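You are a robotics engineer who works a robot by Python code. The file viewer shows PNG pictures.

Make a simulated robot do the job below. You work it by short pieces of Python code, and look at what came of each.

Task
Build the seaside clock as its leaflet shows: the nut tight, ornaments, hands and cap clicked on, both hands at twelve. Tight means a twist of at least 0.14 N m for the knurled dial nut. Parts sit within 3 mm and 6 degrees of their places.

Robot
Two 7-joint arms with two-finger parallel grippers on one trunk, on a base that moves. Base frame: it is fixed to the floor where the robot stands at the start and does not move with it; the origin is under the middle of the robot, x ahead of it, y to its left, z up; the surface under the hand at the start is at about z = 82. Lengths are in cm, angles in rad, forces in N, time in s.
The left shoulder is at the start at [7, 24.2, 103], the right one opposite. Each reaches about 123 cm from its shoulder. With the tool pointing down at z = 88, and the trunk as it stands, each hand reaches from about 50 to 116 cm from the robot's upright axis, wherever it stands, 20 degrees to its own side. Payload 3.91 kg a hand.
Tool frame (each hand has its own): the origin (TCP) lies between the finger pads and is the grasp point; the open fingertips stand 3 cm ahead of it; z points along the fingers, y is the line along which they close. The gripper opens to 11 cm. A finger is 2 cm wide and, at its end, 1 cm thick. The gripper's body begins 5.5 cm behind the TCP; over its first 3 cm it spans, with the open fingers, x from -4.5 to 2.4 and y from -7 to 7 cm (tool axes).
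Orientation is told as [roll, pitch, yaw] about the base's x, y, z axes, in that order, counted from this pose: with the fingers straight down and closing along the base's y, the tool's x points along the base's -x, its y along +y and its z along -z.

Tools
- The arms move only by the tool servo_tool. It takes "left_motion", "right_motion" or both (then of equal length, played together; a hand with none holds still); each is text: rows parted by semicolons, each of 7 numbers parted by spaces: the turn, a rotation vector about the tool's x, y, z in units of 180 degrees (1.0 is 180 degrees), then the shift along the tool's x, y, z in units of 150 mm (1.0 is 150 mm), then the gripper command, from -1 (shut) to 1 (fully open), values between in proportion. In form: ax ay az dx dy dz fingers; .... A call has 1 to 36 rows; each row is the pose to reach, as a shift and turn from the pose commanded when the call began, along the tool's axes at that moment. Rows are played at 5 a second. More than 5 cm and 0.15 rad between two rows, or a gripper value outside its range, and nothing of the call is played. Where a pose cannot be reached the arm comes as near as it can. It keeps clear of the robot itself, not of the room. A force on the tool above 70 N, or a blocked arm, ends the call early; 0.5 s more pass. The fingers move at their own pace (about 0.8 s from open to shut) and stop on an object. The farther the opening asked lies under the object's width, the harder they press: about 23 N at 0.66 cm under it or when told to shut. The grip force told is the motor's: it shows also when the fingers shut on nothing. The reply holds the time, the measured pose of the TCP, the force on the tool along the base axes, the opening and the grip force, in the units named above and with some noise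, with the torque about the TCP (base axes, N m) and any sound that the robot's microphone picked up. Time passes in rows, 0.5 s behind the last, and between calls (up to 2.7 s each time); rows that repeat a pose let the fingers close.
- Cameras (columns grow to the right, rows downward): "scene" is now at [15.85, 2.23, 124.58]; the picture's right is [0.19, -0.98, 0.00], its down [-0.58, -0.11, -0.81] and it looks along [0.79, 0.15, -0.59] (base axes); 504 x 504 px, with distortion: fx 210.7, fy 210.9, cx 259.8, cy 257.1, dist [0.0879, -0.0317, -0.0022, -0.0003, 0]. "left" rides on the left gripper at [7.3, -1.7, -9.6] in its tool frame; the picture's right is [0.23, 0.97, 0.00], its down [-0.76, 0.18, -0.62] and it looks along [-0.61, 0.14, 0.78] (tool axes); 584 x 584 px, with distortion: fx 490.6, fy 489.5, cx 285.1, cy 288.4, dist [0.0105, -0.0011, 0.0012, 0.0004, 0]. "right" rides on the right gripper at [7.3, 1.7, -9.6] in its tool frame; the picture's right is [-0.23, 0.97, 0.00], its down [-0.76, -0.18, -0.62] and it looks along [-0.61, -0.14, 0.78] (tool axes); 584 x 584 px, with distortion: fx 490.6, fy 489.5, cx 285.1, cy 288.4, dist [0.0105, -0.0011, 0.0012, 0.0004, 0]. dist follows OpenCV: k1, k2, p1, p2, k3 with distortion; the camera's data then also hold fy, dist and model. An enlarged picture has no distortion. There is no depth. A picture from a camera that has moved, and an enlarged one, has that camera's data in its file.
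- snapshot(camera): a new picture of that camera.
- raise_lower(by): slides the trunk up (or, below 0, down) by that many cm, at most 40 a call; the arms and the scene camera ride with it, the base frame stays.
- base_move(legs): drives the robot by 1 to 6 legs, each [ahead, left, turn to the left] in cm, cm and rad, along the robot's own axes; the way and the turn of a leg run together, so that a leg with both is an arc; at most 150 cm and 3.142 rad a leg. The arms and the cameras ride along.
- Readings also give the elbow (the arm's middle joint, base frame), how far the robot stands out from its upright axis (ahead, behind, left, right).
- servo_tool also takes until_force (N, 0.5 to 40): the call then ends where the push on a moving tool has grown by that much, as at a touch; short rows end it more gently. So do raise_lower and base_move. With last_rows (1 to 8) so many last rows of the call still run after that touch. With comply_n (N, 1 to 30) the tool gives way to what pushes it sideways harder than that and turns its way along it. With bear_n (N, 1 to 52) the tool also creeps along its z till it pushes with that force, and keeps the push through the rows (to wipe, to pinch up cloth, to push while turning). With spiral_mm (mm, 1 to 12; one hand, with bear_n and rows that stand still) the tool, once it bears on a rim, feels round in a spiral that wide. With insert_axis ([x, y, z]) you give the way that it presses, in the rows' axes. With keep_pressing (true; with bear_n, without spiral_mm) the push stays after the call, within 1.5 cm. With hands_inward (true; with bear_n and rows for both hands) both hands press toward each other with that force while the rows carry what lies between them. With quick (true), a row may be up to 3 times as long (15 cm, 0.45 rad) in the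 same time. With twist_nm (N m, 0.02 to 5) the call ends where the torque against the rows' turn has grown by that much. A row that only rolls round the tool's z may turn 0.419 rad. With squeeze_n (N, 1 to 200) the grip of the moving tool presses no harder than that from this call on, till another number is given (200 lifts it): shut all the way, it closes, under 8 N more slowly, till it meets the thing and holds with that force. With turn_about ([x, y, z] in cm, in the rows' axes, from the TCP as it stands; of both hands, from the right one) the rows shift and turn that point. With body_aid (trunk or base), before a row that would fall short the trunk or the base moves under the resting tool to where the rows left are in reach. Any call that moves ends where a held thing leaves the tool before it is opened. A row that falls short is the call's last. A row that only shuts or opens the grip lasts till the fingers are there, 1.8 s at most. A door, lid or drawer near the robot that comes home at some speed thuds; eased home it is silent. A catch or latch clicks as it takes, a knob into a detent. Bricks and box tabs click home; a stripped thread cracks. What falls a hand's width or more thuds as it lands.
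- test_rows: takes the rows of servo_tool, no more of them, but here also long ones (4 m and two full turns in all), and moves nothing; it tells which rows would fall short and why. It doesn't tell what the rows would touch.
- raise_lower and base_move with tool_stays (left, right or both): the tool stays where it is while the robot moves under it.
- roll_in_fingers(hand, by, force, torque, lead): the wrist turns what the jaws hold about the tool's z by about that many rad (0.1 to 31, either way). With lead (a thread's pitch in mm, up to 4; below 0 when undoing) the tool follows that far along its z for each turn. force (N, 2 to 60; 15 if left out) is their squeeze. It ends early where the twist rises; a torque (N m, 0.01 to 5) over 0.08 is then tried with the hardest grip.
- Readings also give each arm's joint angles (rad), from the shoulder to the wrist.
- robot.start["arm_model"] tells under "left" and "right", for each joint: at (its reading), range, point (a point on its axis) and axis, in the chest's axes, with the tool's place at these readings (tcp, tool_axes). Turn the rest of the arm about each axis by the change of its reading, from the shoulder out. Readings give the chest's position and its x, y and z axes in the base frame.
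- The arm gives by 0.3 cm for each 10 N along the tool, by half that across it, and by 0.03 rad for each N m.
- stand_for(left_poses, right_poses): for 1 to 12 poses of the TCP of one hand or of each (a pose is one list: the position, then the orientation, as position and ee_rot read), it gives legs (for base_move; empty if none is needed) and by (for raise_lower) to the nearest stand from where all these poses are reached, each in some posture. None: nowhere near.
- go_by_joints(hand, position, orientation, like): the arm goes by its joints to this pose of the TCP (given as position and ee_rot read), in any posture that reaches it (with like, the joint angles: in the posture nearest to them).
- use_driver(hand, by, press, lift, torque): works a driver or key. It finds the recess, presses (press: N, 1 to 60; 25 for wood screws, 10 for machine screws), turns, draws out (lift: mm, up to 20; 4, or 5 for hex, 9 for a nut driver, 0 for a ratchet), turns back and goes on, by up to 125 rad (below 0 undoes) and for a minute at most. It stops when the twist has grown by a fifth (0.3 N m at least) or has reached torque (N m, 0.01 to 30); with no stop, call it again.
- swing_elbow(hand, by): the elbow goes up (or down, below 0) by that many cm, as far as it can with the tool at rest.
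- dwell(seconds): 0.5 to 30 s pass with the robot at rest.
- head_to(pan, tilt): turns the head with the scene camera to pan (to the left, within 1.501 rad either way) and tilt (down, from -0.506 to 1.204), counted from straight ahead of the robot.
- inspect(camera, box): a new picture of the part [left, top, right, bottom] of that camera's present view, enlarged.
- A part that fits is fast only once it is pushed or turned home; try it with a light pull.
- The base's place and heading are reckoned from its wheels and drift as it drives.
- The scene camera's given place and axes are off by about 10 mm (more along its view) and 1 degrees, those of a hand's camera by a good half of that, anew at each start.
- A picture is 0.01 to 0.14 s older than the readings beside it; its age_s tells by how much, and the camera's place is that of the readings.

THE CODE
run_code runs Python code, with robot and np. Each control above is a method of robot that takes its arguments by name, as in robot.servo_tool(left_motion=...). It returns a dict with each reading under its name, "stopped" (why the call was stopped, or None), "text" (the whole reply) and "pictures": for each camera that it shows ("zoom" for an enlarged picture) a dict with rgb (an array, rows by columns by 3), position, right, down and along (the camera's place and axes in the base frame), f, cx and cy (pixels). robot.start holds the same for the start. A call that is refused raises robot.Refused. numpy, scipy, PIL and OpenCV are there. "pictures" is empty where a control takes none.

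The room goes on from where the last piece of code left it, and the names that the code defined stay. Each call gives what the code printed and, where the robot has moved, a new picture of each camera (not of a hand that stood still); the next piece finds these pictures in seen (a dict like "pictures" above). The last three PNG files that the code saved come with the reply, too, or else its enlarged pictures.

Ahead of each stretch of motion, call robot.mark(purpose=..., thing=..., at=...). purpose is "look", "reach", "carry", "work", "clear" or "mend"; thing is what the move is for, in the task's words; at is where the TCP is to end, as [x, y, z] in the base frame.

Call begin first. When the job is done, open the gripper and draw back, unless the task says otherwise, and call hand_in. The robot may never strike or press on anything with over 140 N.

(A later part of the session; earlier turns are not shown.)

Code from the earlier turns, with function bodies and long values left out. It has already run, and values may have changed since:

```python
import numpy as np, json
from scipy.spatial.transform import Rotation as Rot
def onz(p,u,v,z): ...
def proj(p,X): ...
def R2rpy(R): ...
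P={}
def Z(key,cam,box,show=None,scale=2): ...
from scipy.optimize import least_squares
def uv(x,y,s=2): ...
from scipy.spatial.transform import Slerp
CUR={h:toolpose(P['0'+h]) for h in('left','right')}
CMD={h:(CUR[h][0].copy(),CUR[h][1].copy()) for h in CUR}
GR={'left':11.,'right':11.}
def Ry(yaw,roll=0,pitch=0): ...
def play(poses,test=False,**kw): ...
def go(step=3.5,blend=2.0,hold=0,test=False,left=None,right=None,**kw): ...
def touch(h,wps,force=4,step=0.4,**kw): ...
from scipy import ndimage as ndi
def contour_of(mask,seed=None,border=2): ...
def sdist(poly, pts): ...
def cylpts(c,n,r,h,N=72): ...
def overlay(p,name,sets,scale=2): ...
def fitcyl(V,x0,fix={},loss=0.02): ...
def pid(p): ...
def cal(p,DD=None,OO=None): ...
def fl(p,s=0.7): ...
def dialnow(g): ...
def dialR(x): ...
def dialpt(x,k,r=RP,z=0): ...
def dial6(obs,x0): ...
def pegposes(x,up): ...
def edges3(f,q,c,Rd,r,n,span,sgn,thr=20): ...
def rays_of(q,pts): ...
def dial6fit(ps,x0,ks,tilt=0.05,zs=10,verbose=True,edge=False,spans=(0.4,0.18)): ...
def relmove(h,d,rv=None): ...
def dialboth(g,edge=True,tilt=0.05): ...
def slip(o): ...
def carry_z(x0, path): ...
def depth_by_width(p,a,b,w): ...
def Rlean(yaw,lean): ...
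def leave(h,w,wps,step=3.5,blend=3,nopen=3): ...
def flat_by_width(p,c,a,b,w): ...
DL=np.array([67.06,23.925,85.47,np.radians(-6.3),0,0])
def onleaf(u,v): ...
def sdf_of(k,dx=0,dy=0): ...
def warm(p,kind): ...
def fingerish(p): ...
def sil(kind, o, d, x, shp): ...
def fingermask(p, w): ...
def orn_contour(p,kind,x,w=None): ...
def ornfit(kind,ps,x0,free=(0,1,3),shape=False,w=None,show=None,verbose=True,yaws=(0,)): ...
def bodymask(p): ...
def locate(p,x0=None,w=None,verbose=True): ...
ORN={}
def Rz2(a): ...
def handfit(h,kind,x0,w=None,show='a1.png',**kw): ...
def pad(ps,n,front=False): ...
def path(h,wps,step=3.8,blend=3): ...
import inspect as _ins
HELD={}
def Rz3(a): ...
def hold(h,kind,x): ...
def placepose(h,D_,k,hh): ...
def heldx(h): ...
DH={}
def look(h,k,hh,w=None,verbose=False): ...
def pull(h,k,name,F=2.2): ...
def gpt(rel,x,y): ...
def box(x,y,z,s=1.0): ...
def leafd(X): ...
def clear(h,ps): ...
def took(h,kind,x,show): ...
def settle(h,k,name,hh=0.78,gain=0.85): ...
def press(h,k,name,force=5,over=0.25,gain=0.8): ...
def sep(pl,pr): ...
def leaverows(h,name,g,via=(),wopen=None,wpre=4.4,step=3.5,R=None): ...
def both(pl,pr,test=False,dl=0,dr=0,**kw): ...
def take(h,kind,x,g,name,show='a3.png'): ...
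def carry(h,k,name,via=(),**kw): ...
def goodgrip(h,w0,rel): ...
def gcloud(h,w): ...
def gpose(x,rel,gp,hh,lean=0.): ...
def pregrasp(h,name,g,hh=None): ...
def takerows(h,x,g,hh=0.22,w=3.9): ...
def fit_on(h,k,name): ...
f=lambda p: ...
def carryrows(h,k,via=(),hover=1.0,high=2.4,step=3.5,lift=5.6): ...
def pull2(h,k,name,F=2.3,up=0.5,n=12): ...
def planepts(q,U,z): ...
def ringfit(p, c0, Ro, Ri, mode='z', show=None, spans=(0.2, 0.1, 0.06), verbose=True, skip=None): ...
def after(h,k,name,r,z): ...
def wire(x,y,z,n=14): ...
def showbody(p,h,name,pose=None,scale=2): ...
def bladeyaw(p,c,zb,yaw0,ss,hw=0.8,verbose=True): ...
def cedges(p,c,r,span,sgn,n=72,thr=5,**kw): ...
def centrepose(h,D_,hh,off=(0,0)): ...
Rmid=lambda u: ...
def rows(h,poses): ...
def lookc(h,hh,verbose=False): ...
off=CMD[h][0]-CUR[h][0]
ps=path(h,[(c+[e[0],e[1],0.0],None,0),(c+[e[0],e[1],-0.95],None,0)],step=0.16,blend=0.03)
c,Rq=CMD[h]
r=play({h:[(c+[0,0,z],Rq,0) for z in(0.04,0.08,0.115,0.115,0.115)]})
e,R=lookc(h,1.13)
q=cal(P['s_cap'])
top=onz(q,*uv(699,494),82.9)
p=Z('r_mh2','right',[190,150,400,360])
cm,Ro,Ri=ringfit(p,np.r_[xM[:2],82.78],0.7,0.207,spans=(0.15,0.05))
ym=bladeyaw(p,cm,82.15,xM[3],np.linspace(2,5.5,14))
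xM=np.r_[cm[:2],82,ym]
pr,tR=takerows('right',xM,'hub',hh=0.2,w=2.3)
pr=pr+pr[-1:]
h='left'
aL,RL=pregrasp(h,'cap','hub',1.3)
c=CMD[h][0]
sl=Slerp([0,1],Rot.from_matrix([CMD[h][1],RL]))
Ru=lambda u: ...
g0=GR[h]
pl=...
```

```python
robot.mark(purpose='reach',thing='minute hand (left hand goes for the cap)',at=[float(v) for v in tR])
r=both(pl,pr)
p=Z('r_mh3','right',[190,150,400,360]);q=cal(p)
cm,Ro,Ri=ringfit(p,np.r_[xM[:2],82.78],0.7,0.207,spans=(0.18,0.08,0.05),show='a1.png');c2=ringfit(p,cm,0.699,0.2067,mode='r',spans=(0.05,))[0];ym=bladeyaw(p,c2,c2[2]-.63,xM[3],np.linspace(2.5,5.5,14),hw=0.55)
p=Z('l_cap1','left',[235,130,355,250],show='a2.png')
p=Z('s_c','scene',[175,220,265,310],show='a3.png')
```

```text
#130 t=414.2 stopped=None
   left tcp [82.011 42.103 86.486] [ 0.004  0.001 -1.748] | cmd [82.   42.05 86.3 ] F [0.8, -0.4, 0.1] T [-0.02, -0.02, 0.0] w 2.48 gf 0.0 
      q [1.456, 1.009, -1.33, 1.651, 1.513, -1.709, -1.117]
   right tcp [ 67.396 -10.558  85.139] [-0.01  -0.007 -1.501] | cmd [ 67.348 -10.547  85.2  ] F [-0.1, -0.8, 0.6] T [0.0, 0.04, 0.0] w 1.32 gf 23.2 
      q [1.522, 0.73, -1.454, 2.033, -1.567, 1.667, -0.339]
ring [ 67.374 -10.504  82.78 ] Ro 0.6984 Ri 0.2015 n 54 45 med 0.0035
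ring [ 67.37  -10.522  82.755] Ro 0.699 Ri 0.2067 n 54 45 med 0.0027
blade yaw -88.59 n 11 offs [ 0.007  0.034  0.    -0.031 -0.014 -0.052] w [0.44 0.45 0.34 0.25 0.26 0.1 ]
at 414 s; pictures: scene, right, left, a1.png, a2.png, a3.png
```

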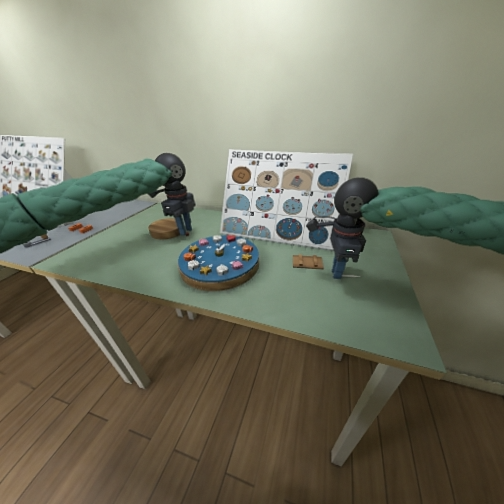

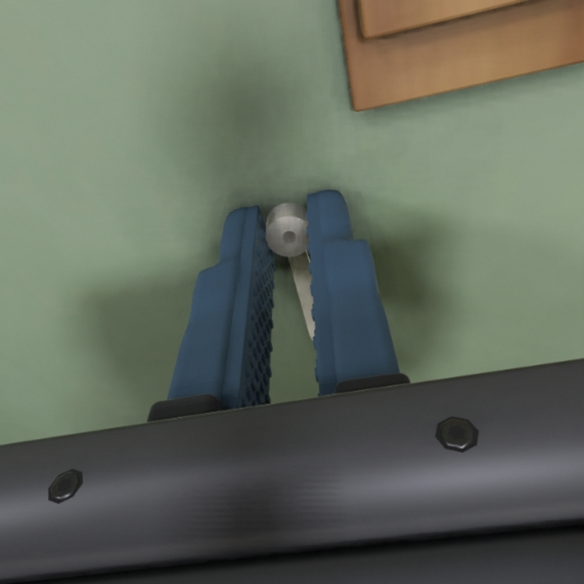

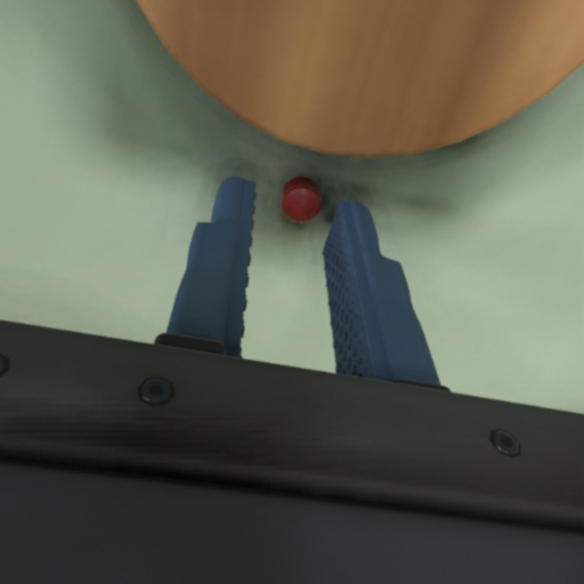

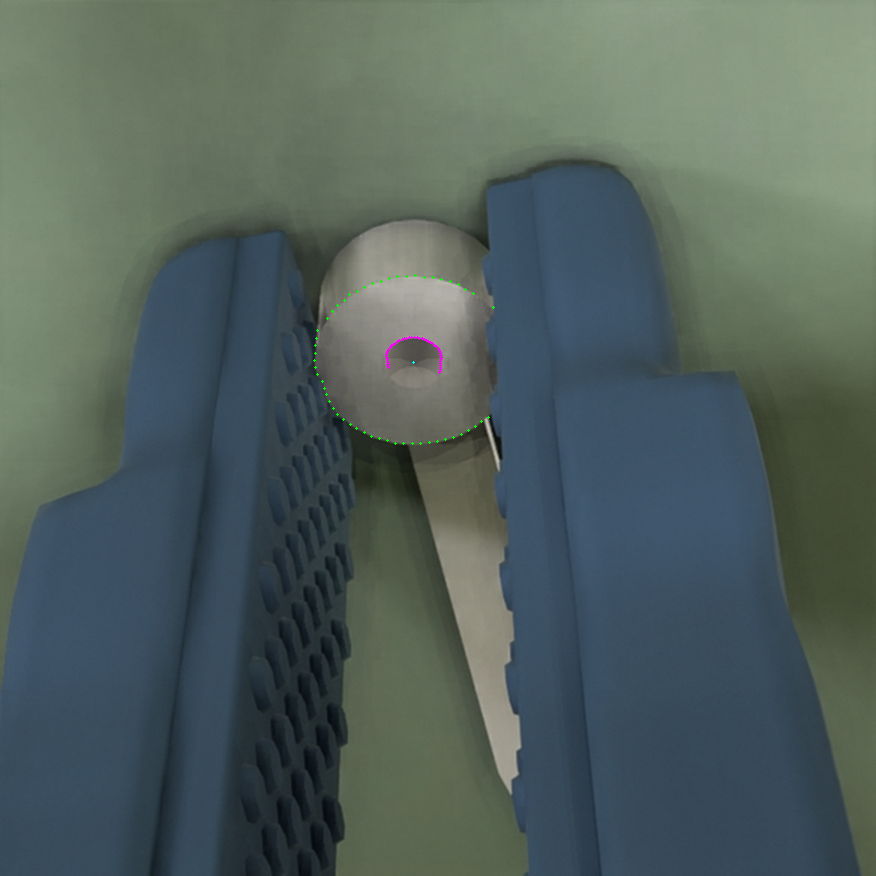

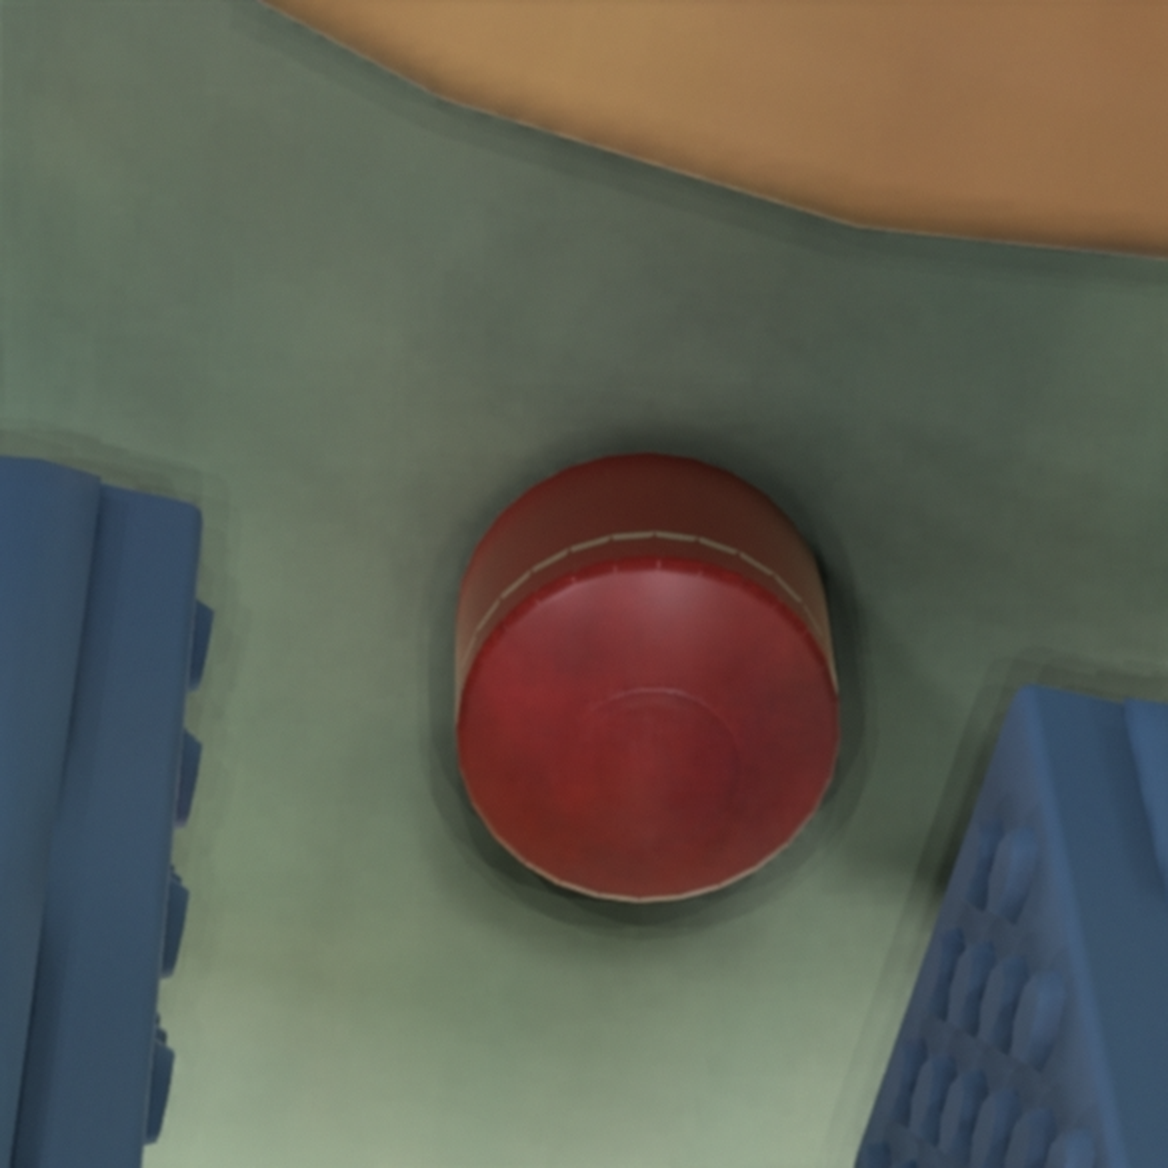

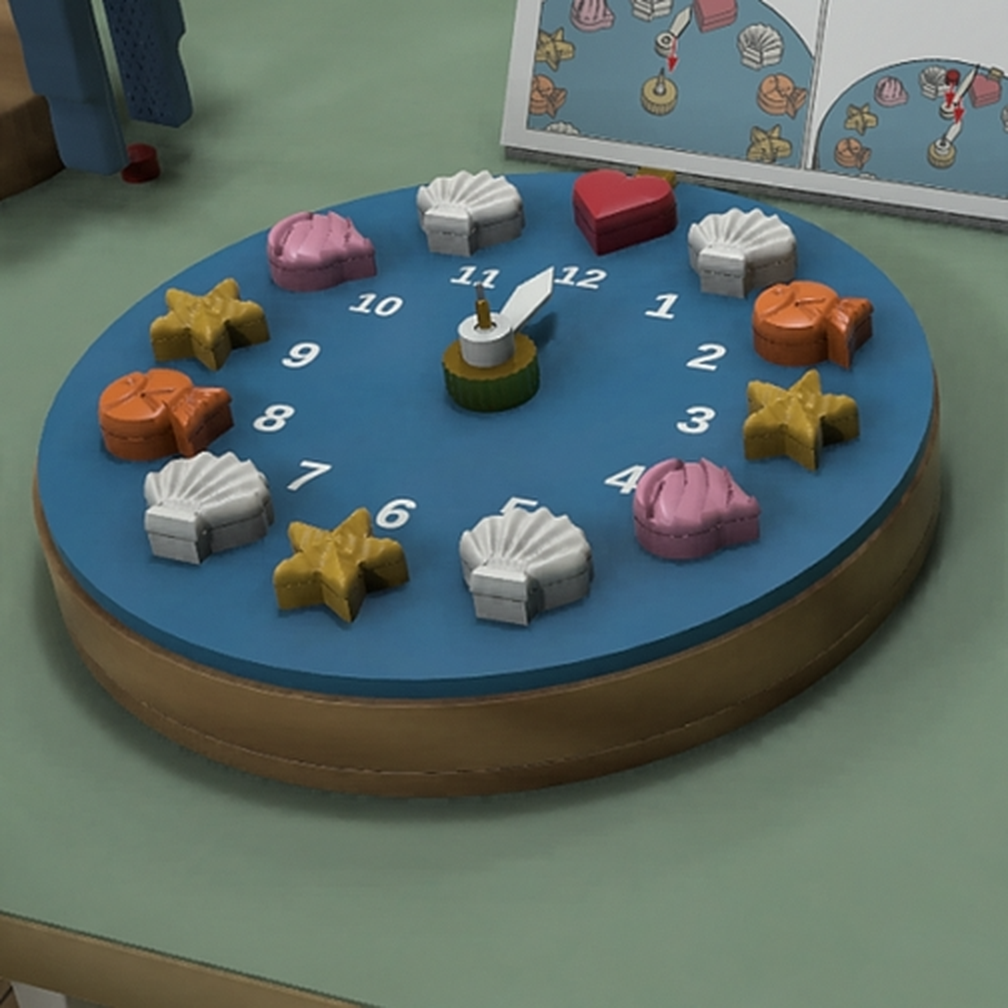

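```python
def edgedir(p,c,zb,yaw,side,ss=np.linspace(1.8,4.4,14)):
    q=cal(p);f=fl(p,0.8)[...,0];u=np.array([np.cos(yaw),np.sin(yaw),0]);v=np.array([-u[1],u[0],0]);ll=np.linspace(0.1,0.55,91)*side;M=[]
    for s in ss:
        U=proj(q,np.r_[c[:2],zb]+s*u+np.outer(ll,v));g=ndi.map_coordinates(f,[U[:,1],U[:,0]],order=1);d=np.gradient(g);j=np.argmin(d);M.append((s,ll[j]))
    M=np.array(M);k=np.polyfit(M[:,0],M[:,1],1);print('edge slope deg',np.degrees(k[0]).round(2),'offset at 4',np.polyval(k,4).round(3));return M
M0=edgedir(P['r_mh2'],np.r_[xM[:2],0],82.15,xM[3],-1)
M1=edgedir(P['r_mh3'],c2,c2[2]-.63,xM[3],-1)
dy=np.median((M1[:,1]-M0[:,1])/M0[:,0]);print(np.degrees(dy))
hold('right','minute',np.r_[c2[:2],c2[2]-0.78,xM[3]+dy])
DL[:3]=[67.12,23.85,85.48];DL[3]=np.radians(-5.8);SH=np.array([0.0,0.015])
h='right';CMD[h]=(CUR[h][0].copy(),CUR[h][1].copy())
t,R=centrepose(h,DL,3.9);c=CMD[h][0];sl=Slerp([0,1],Rot.from_matrix([CMD[h][1],R]))
wp=[(c+[0,0,3.0],None,0),(np.r_[67.3,8,t[2]+0.2],Ru(.55),0),(t+[0,-1.5,0.3],R,0),(t,R,0)]
ps=path(h,wp,step=3.5,blend=2.0)
for t_,R_,w_ in ps:
    b=t_+R_@HELD[h]['p'];print('(%.1f %.1f)'%(np.linalg.norm(b[:2]-DL[:2]),b[2]-DL[2]),end=' ')
print(len(ps),clear(h,ps).min(),sep([(CMD['left'][0],CMD['left'][1],3.)]*len(ps),ps).min(),np.degrees(R2rpy(R)))
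rr=play({h:ps},test=True);assert 'every row' in rr['text'] and abs(dy)<0.06
robot.mark(purpose='carry',thing='minute hand',at=[float(v) for v in t])
r=play({h:ps})
e,R=lookc(h,3.55,True)
p=Z('r_mh4','right',[220,130,360,270],show='a1.png')
```

```text
edge slope deg -0.67 offset at 4 -0.345
edge slope deg -0.33 offset at 4 -0.323
0.3382042540702779
right holds minute [0.061 0.007 3.164] 0.2
(34.4 -2.7) (34.2 -1.1) (32.2 0.0) (29.4 0.7) (26.6 1.4) (23.8 2.1) (21.0 2.8) (18.2 3.5) (15.4 4.0) (12.7 4.1) (10.1 4.1) (7.4 4.2) (4.8 4.2) (2.4 4.2) (0.7 4.0) (0.0 3.9) 16 9.4 11.1 [-0.564 -0.426 -6.026]
every row is in reach
#131 t=417.8 stopped=None
   right tcp [67.284 23.778 92.798] [-0.009 -0.009 -0.107] | cmd [67.161 23.885 92.544] F [0.7, 0.3, 0.0] T [-0.01, 0.0, 0.0] w 1.32 gf 23.2 
      q [1.621, 0.096, -1.417, 1.634, -1.529, 1.73, -1.489]
dial [67.166 23.81  85.436] yaw -5.79 tilt [-0.001 -0.001] med 0.0033 num 435 [(None, 73)]
right shaft: lateral err [-0.085  0.074] base above dial 4.198 rot err [-0.12  0.03  0.1 ] dial [67.166 23.81  85.436] -5.79
at 418 s; pictures: scene, right, a1.png
```

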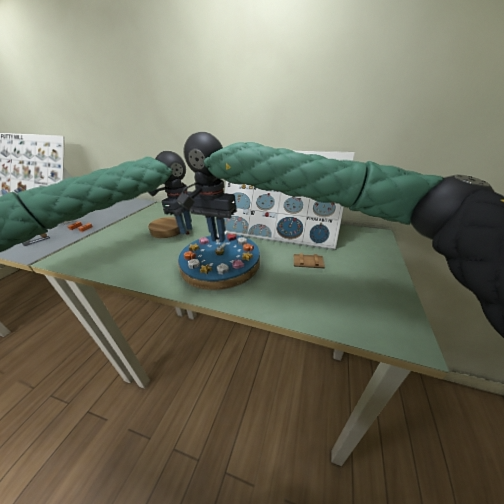

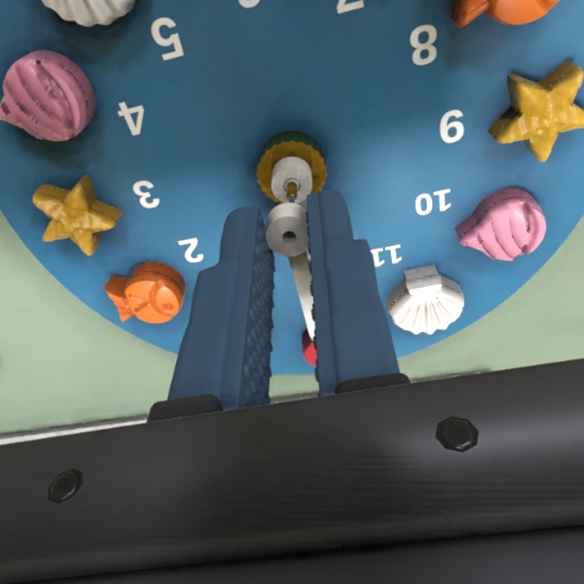

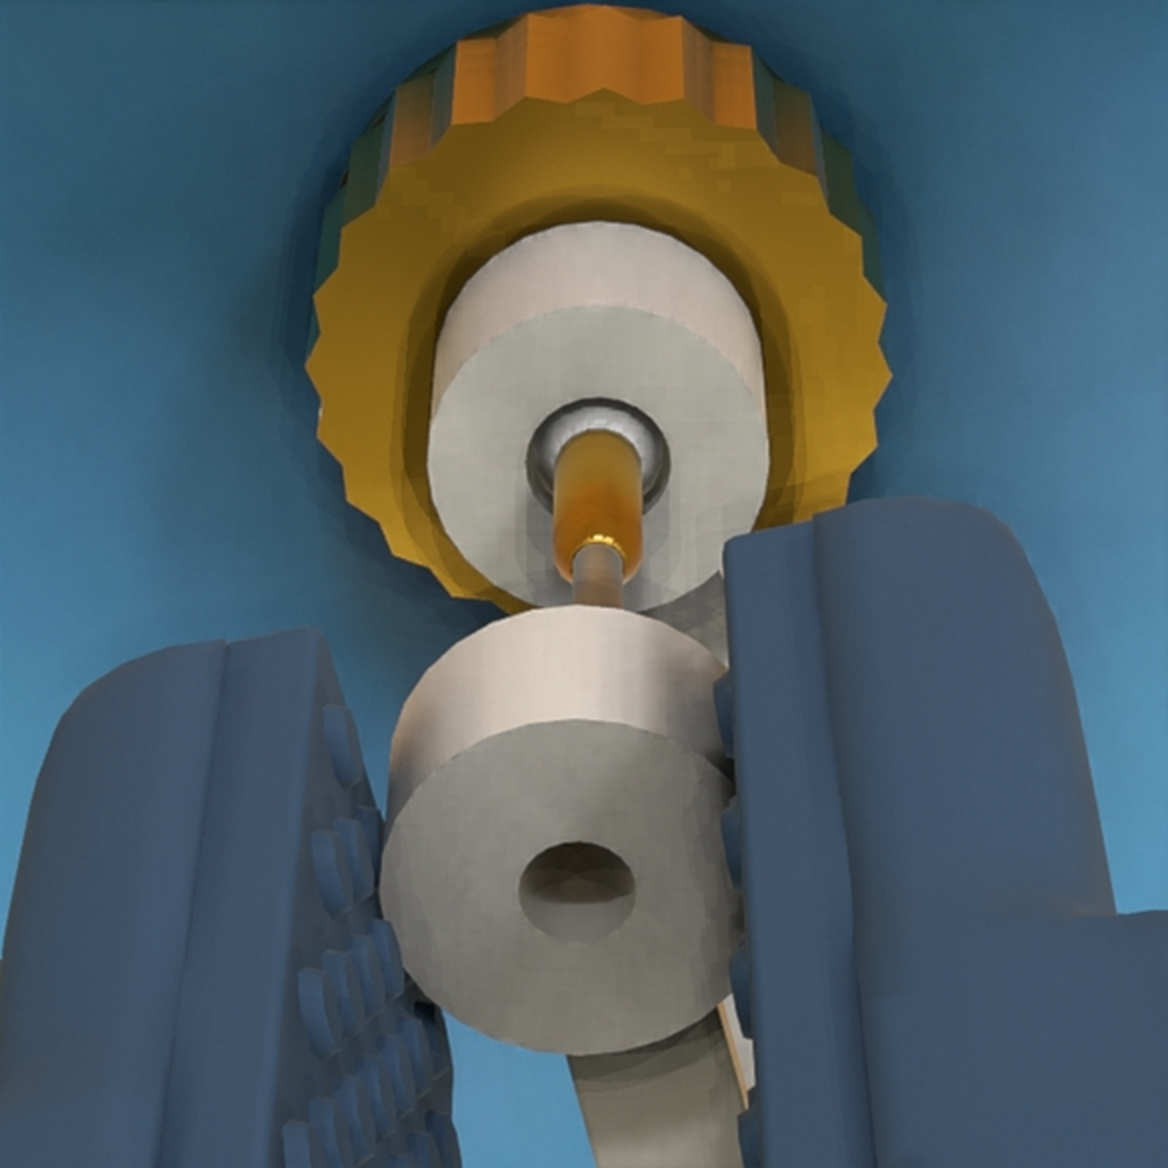

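```python
p=P['r_mh4'];q=cal(p)
def circfit(p,c0,R,spans=(0.1,0.05),sg=(-1,),show=None,skip=None,thr=5):
    q=cal(p);c=np.array(c0,float)
    for sp in spans:
        e=np.concatenate([cedges(p,c,R,sp,s_,n=120,skip=skip,thr=thr) for s_ in sg])
        s=least_squares(lambda y:np.linalg.norm(planepts(q,e,y[2])-y[:2],axis=1)-R,c,loss='cauchy',f_scale=0.006);c=s.x
    good=abs(s.fun)<0.015;print('circ',c,'n',good.sum(),'/',len(e),'med',np.median(abs(s.fun)).round(4))
    return c,e[good]
cH,e1=circfit(p,onz(q,*uv(598,456),DH['right'][2]+1.92),0.70,sg=(-1,1),spans=(0.06,0.04))
cM,e2=circfit(p,heldx('right')[:3]+[0,0,0.78],0.70,sg=(-1,1),spans=(0.06,0.04))
cHi,_,_=ringfit(p,cH,0.70,0.2935,mode='r',spans=(0.04,))
overlay(q,'a1.png',[(e1,(0,255,0)),(e2,(255,0,255))],scale=1.5)
print('hour top - dial',cH-DH['right'][:3],cHi-DH['right'][:3],'minute top - held',cM-heldx('right')[:3],'offset',cH-cM)
```

```text
circ [67.186 23.853 87.327] n 92 / 109 med 0.0019
circ [67.257 23.758 90.4  ] n 93 / 120 med 0.002
ring [67.153 23.865 87.391] Ro 0.7 Ri 0.2935 n 40 60 med 0.0021
hour top - dial [0.02  0.043 1.891] [-0.013  0.055  1.955] minute top - held [ 0.007 -0.003  0.766] offset [-0.071  0.095 -3.073]
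at 418 s; pictures: a1.png
```

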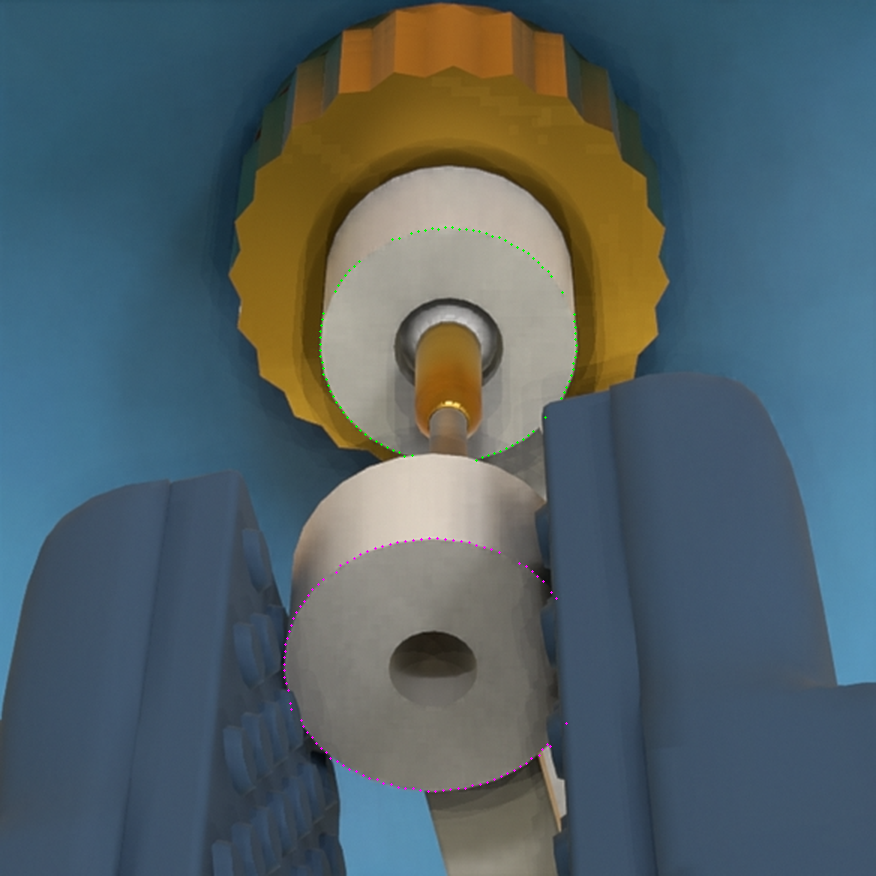

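```python
SH=np.array([0.005,0.035])
h='right';e,R=lookc(h,3.48);c=CMD[h][0]
robot.mark(purpose='carry',thing='minute hand',at=[float(v) for v in CUR[h][0]+e])
r=go(step=0.5,right=[(c+e*[.9,.9,1],None,0)])
e,R=lookc(h,3.48)
p=Z('r_mh5','right',[220,130,360,270],show='a1.png')
```

```text
right shaft: lateral err [-0.078  0.094] base above dial 4.198 rot err [-0.12  0.03  0.1 ] dial [67.166 23.81  85.436] -5.79
#132 t=418.4 stopped=None
   right tcp [67.11  23.974 92.116] [-0.009 -0.011 -0.107] | cmd [67.092 23.969 91.826] F [0.4, 0.3, 0.2] T [0.03, -0.01, -0.01] w 1.32 gf 23.0 
      q [1.614, 0.094, -1.424, 1.639, -1.536, 1.723, -1.484]
right shaft: lateral err [ 0.103 -0.096] base above dial 3.422 rot err [-0.15  0.07  0.12] dial [67.18  23.813 85.53 ] -5.8
at 418 s; pictures: scene, right, a1.png
```

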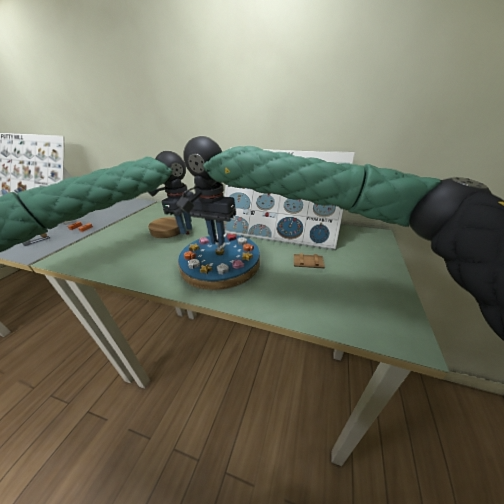

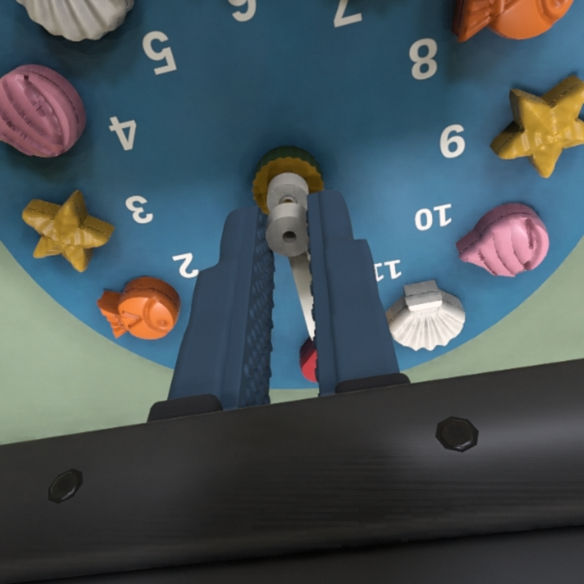

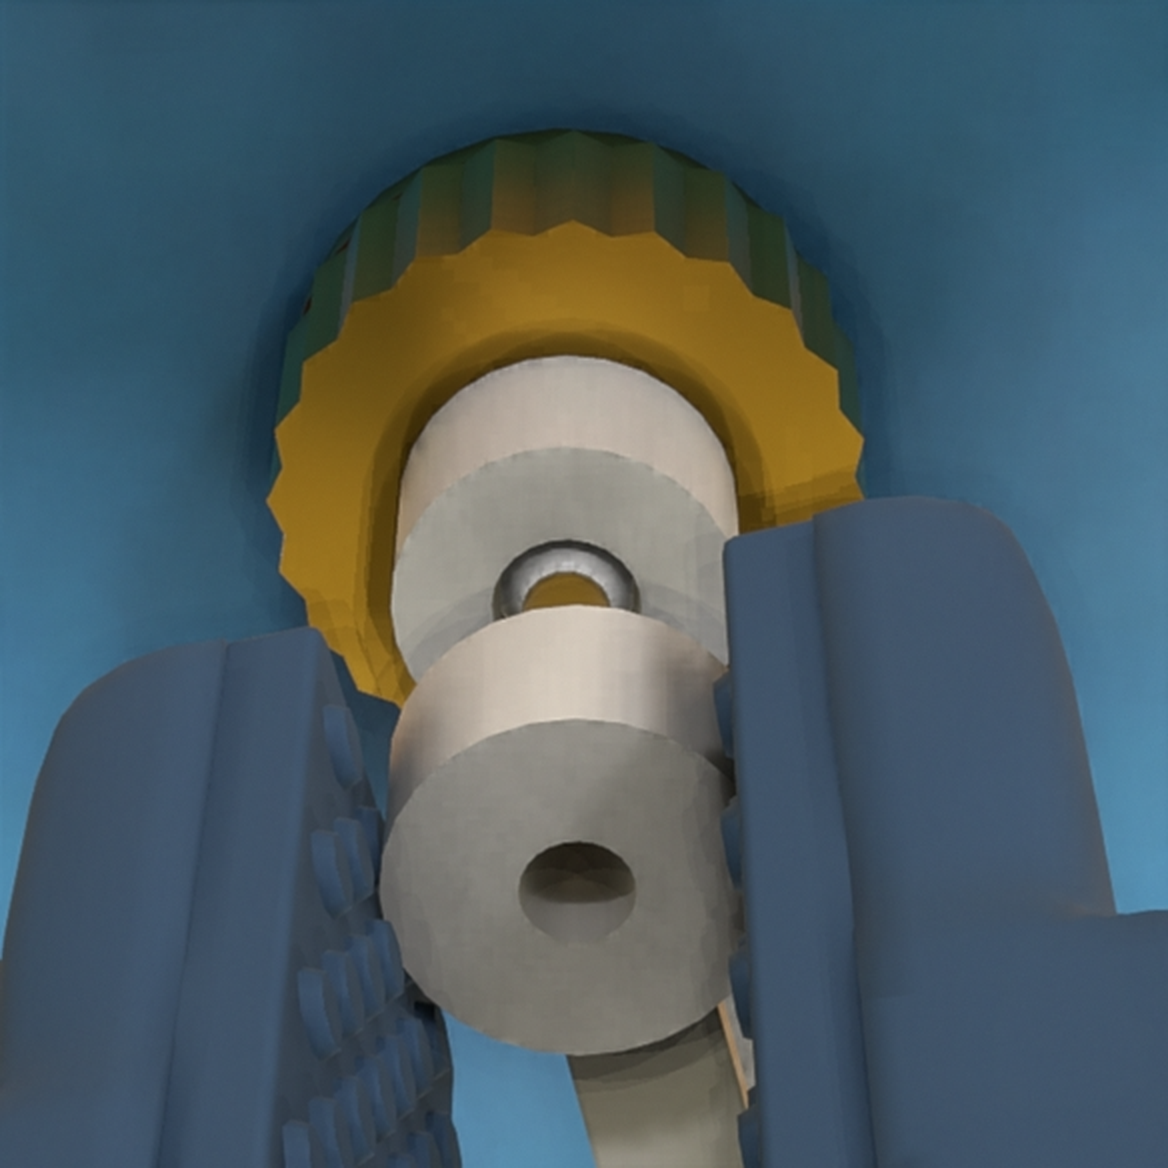

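```python
h='right';e,R=lookc(h,3.38);c=CMD[h][0]
robot.mark(purpose='work',thing='minute hand onto the brass shaft',at=[float(v) for v in centrepose(h,DH[h],1.95)[0]])
r=touch(h,[(c+e*[.65,.65,1],None,0),(c+e*[.65,.65,1]+[0,0,-1.6],None,0)],force=4,step=0.2)
e,R=lookc(h,1.95)
p=Z('r_mh6','right',[230,160,350,280],show='a1.png')
p=Z('s_c','scene',[195,228,245,278],show='a2.png')
```

```text
right shaft: lateral err [ 0.104 -0.096] base above dial 3.422 rot err [-0.15  0.07  0.12] dial [67.18  23.813 85.53 ] -5.8
#133 t=421.2 stopped=stopped in row 12 (right hand): the force on the tool changed by as much as was asked; the
    heard: snap
   right tcp [67.259 23.94  90.631] [-0.009 -0.009 -0.107] | cmd [67.159 23.907 90.185] F [0.0, 0.3, -1.0] T [0.01, -0.02, 0.02] w 1.32 gf 22.9 
      q [1.6, 0.096, -1.436, 1.641, -1.55, 1.71, -1.487]
right shaft: lateral err [ 0.002 -0.037] base above dial 1.976 rot err [-0.14  0.01  0.12] dial [67.222 23.842 85.491] -5.8
at 421 s; pictures: scene, right, a1.png, a2.png
```

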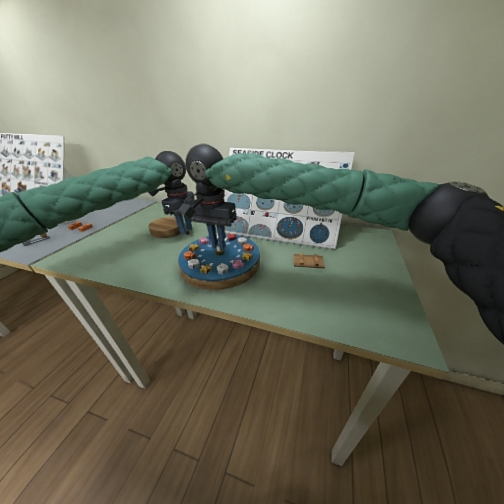

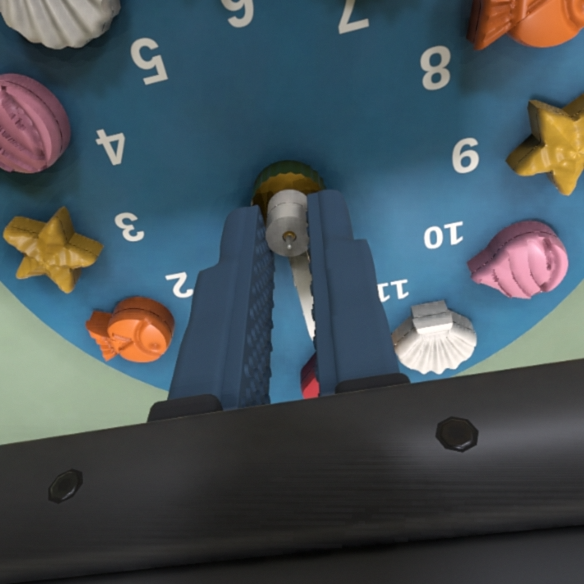

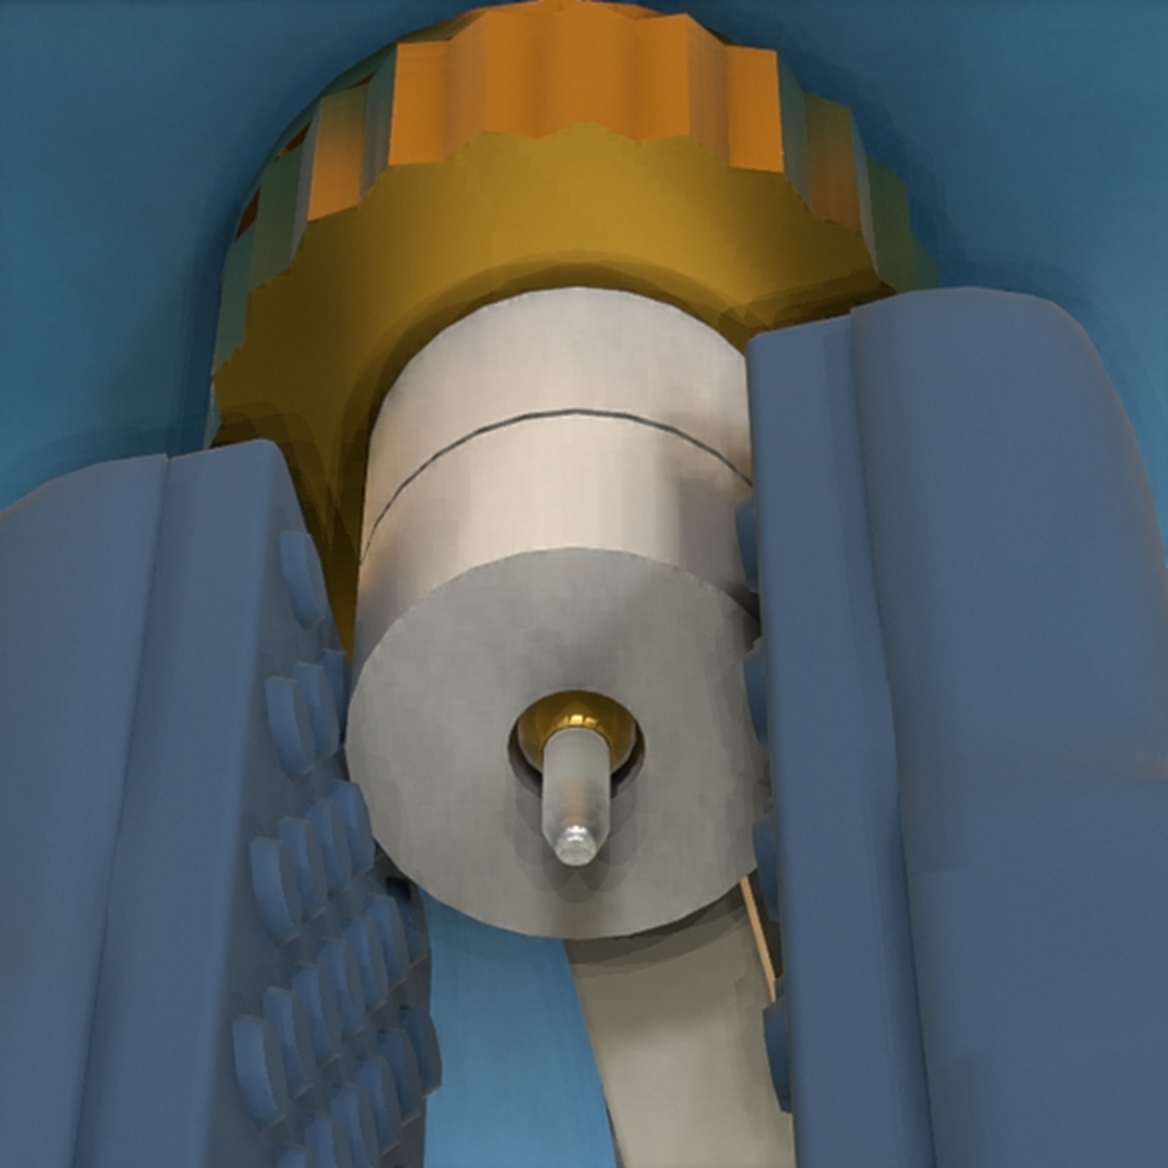

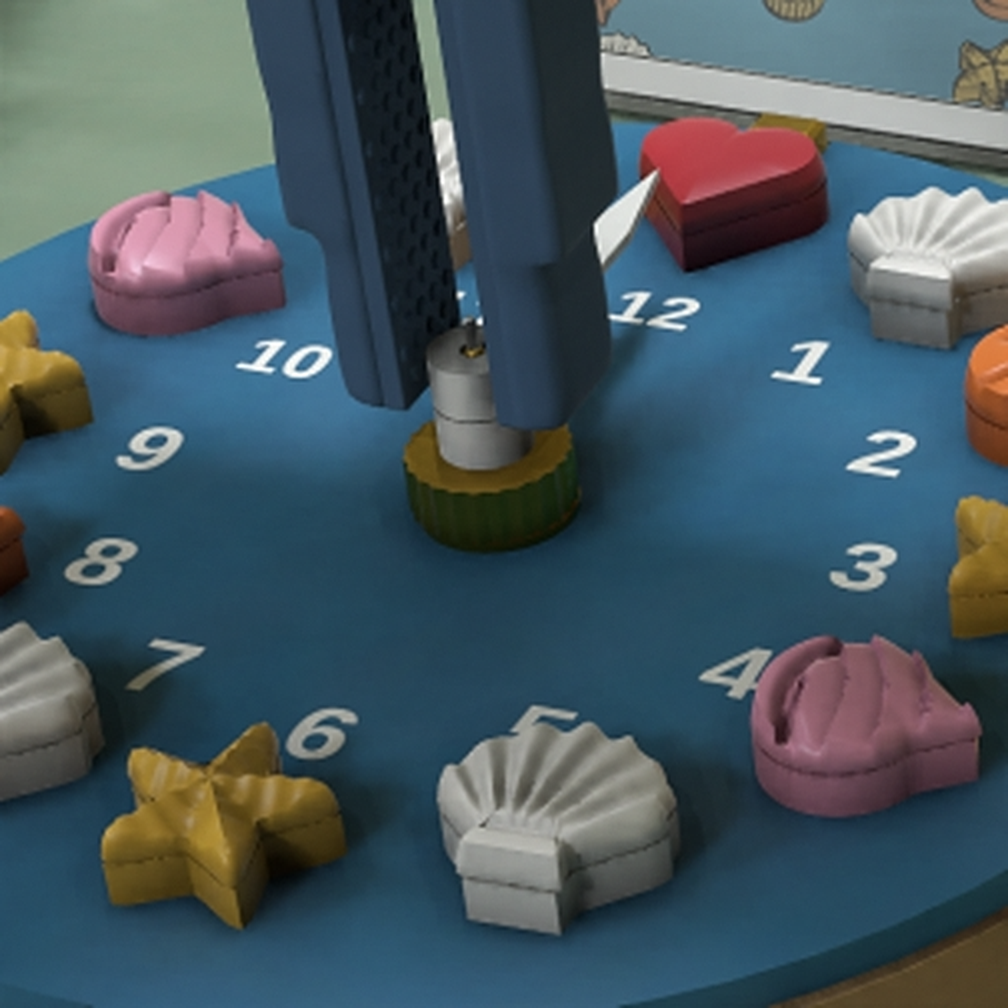

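```python
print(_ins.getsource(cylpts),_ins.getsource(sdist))
def redc(p,c,w=None):
    q=cal(p);f=fl(p,0.8);m=ndi.binary_opening((f[...,0]-f[...,1])/(f.sum(2)+15)>0.06,iterations=2)
    cc=contour_of(m,proj(q,c)[0])
    if w is not None:
        fm=ndi.binary_dilation(fingermask(p,w),iterations=8);cc=cc[~fm[np.round(cc[:,1]).astype(int),np.round(cc[:,0]).astype(int)]]
    return q,cc
p=Z('l_cap2','left',[235,130,355,250]);q,cc=redc(p,np.array([82,42.05,82.6]))
x,m_=fitcyl([(q,cc)],[82,42.05,82,0,0,0.6,0.75],fix={2:82,3:0,4:0});print(x,m_)
overlay(q,'a1.png',[(cc,(0,255,0)),(proj(q,cylpts(x[:3],np.array([0,0,1.]),x[5],x[6])),(255,0,255))],scale=1.5)
```

```text
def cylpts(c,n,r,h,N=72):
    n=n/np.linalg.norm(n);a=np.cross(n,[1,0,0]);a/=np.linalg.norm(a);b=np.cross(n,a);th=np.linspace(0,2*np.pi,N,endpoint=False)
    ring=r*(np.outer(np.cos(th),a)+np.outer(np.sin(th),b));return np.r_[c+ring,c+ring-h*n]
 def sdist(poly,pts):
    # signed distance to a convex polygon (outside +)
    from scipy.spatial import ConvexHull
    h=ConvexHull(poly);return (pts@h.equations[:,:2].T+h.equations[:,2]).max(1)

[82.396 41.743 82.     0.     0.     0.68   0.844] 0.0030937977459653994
at 421 s; pictures: a1.png
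```

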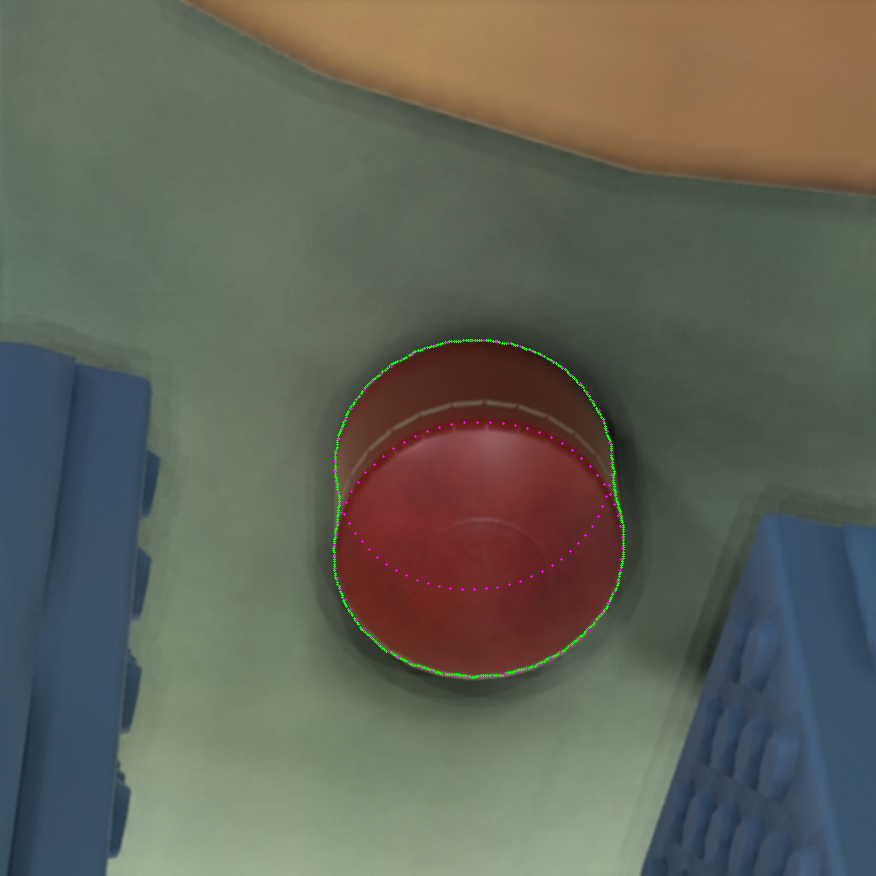

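```python
zt=82.8
for i in range(3):
    x,m_=fitcyl([(q,cc)],[82.1,42.05,zt,0,0,0.64,0.8],fix={2:zt,3:0,4:0});zt=82+x[6]
print(x,m_);CAP=x.copy()
for h in('left','right'): CMD[h]=(CUR[h][0].copy(),CUR[h][1].copy())
xC=np.r_[x[:2],82,R2rpy(CUR['left'][1])[2]]
pl,tL=takerows('left',xC,'hub',hh=0.22,w=2.2);pl=pl+pl[-1:]
h='right';c,Rq=CMD[h];g0=GR[h]
pr=leave(h,2.4,[(c+[0,0,3.4],None,2.4),(np.array([60,-10,98.]),Ry(np.radians(-6)),3.0)],step=3.8,blend=1.2,nopen=2);GR[h]=g0
print(np.round([p_[0] for p_ in pr],1))
rr=both(pl,pr,test=True);assert 'every row' in rr['text']
robot.mark(purpose='reach',thing='cap (right hand lets go and draws back)',at=[float(v) for v in tL])
r=both(pl,pr)
p=Z('l_cap3','left',[235,160,355,280]);q,cc=redc(p,np.r_[xC[:2],82.6],w=r['left_grip_width'])
x1,m_=fitcyl([(q,cc)],CAP,fix={2:CAP[2],3:0,4:0,5:CAP[5],6:CAP[6]});print(x1,m_)
x2,m_=fitcyl([(q,cc)],x1,fix={3:0,4:0,5:CAP[5],6:CAP[6]});print(x2,m_)
overlay(q,'a1.png',[(cc,(0,255,0)),(proj(q,cylpts(x2[:3],np.array([0,0,1.]),x2[5],x2[6])),(255,0,255))],scale=1.5)
p=Z('s_c','scene',[190,222,255,287],show='a2.png')
```

```text
[82.335 42.186 82.799  0.     0.     0.643  0.799] 0.0029606373310998284
left take hub shift [ 0.33  0.13 -1.15] turn -0.0
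[[ 67.3  23.9  90.6]
 [ 67.3  23.9  90.6]
 [ 67.3  23.9  91.5]
 [ 67.2  23.8  93.5]
 [ 66.7  21.2  94.4]
 [ 65.9  17.6  94.8]
 [ 65.1  14.   95.2]
 [ 64.4  10.4  95.6]
 [ 63.6   6.8  96. ]
 [ 62.8   3.3  96.5]
 [ 62.1  -0.3  96.9]
 [ 61.3  -3.9  97.3]
 [ 60.6  -7.1  97.7]
 [ 60.2  -9.2  97.9]
 [ 60.  -10.   98. ]]
sep [11.1 11.3 11.3 11.5 14.  17.5 21.  24.5 28.1 31.6 35.2 38.7 42.  44.
 44.9]
every row is in reach
#134 t=424.9 stopped=None
   left tcp [82.373 42.243 85.187] [ 0.001 -0.003 -1.748] | cmd [82.335 42.186 85.22 ] F [-0.8, 0.5, 1.2] T [-0.03, -0.02, 0.02] w 1.23 gf 22.5 
      q [1.443, 1.004, -1.332, 1.637, 1.508, -1.698, -1.127]
   right tcp [ 59.789 -10.07   97.959] [ 0.003  0.    -0.105] | cmd [ 60. -10.  98.] F [0.2, 0.5, -0.4] T [-0.02, -0.02, 0.04] w 3.02 gf 0.1 
      q [1.676, 0.744, -1.351, 2.157, -1.351, 1.761, -1.593]
[82.3   42.256 82.799  0.     0.     0.643  0.799] 0.011965520312678626
[82.315 42.202 82.71   0.     0.     0.643  0.799] 0.0104279629727001
at 425 s; pictures: scene, right, left, a1.png, a2.png
```

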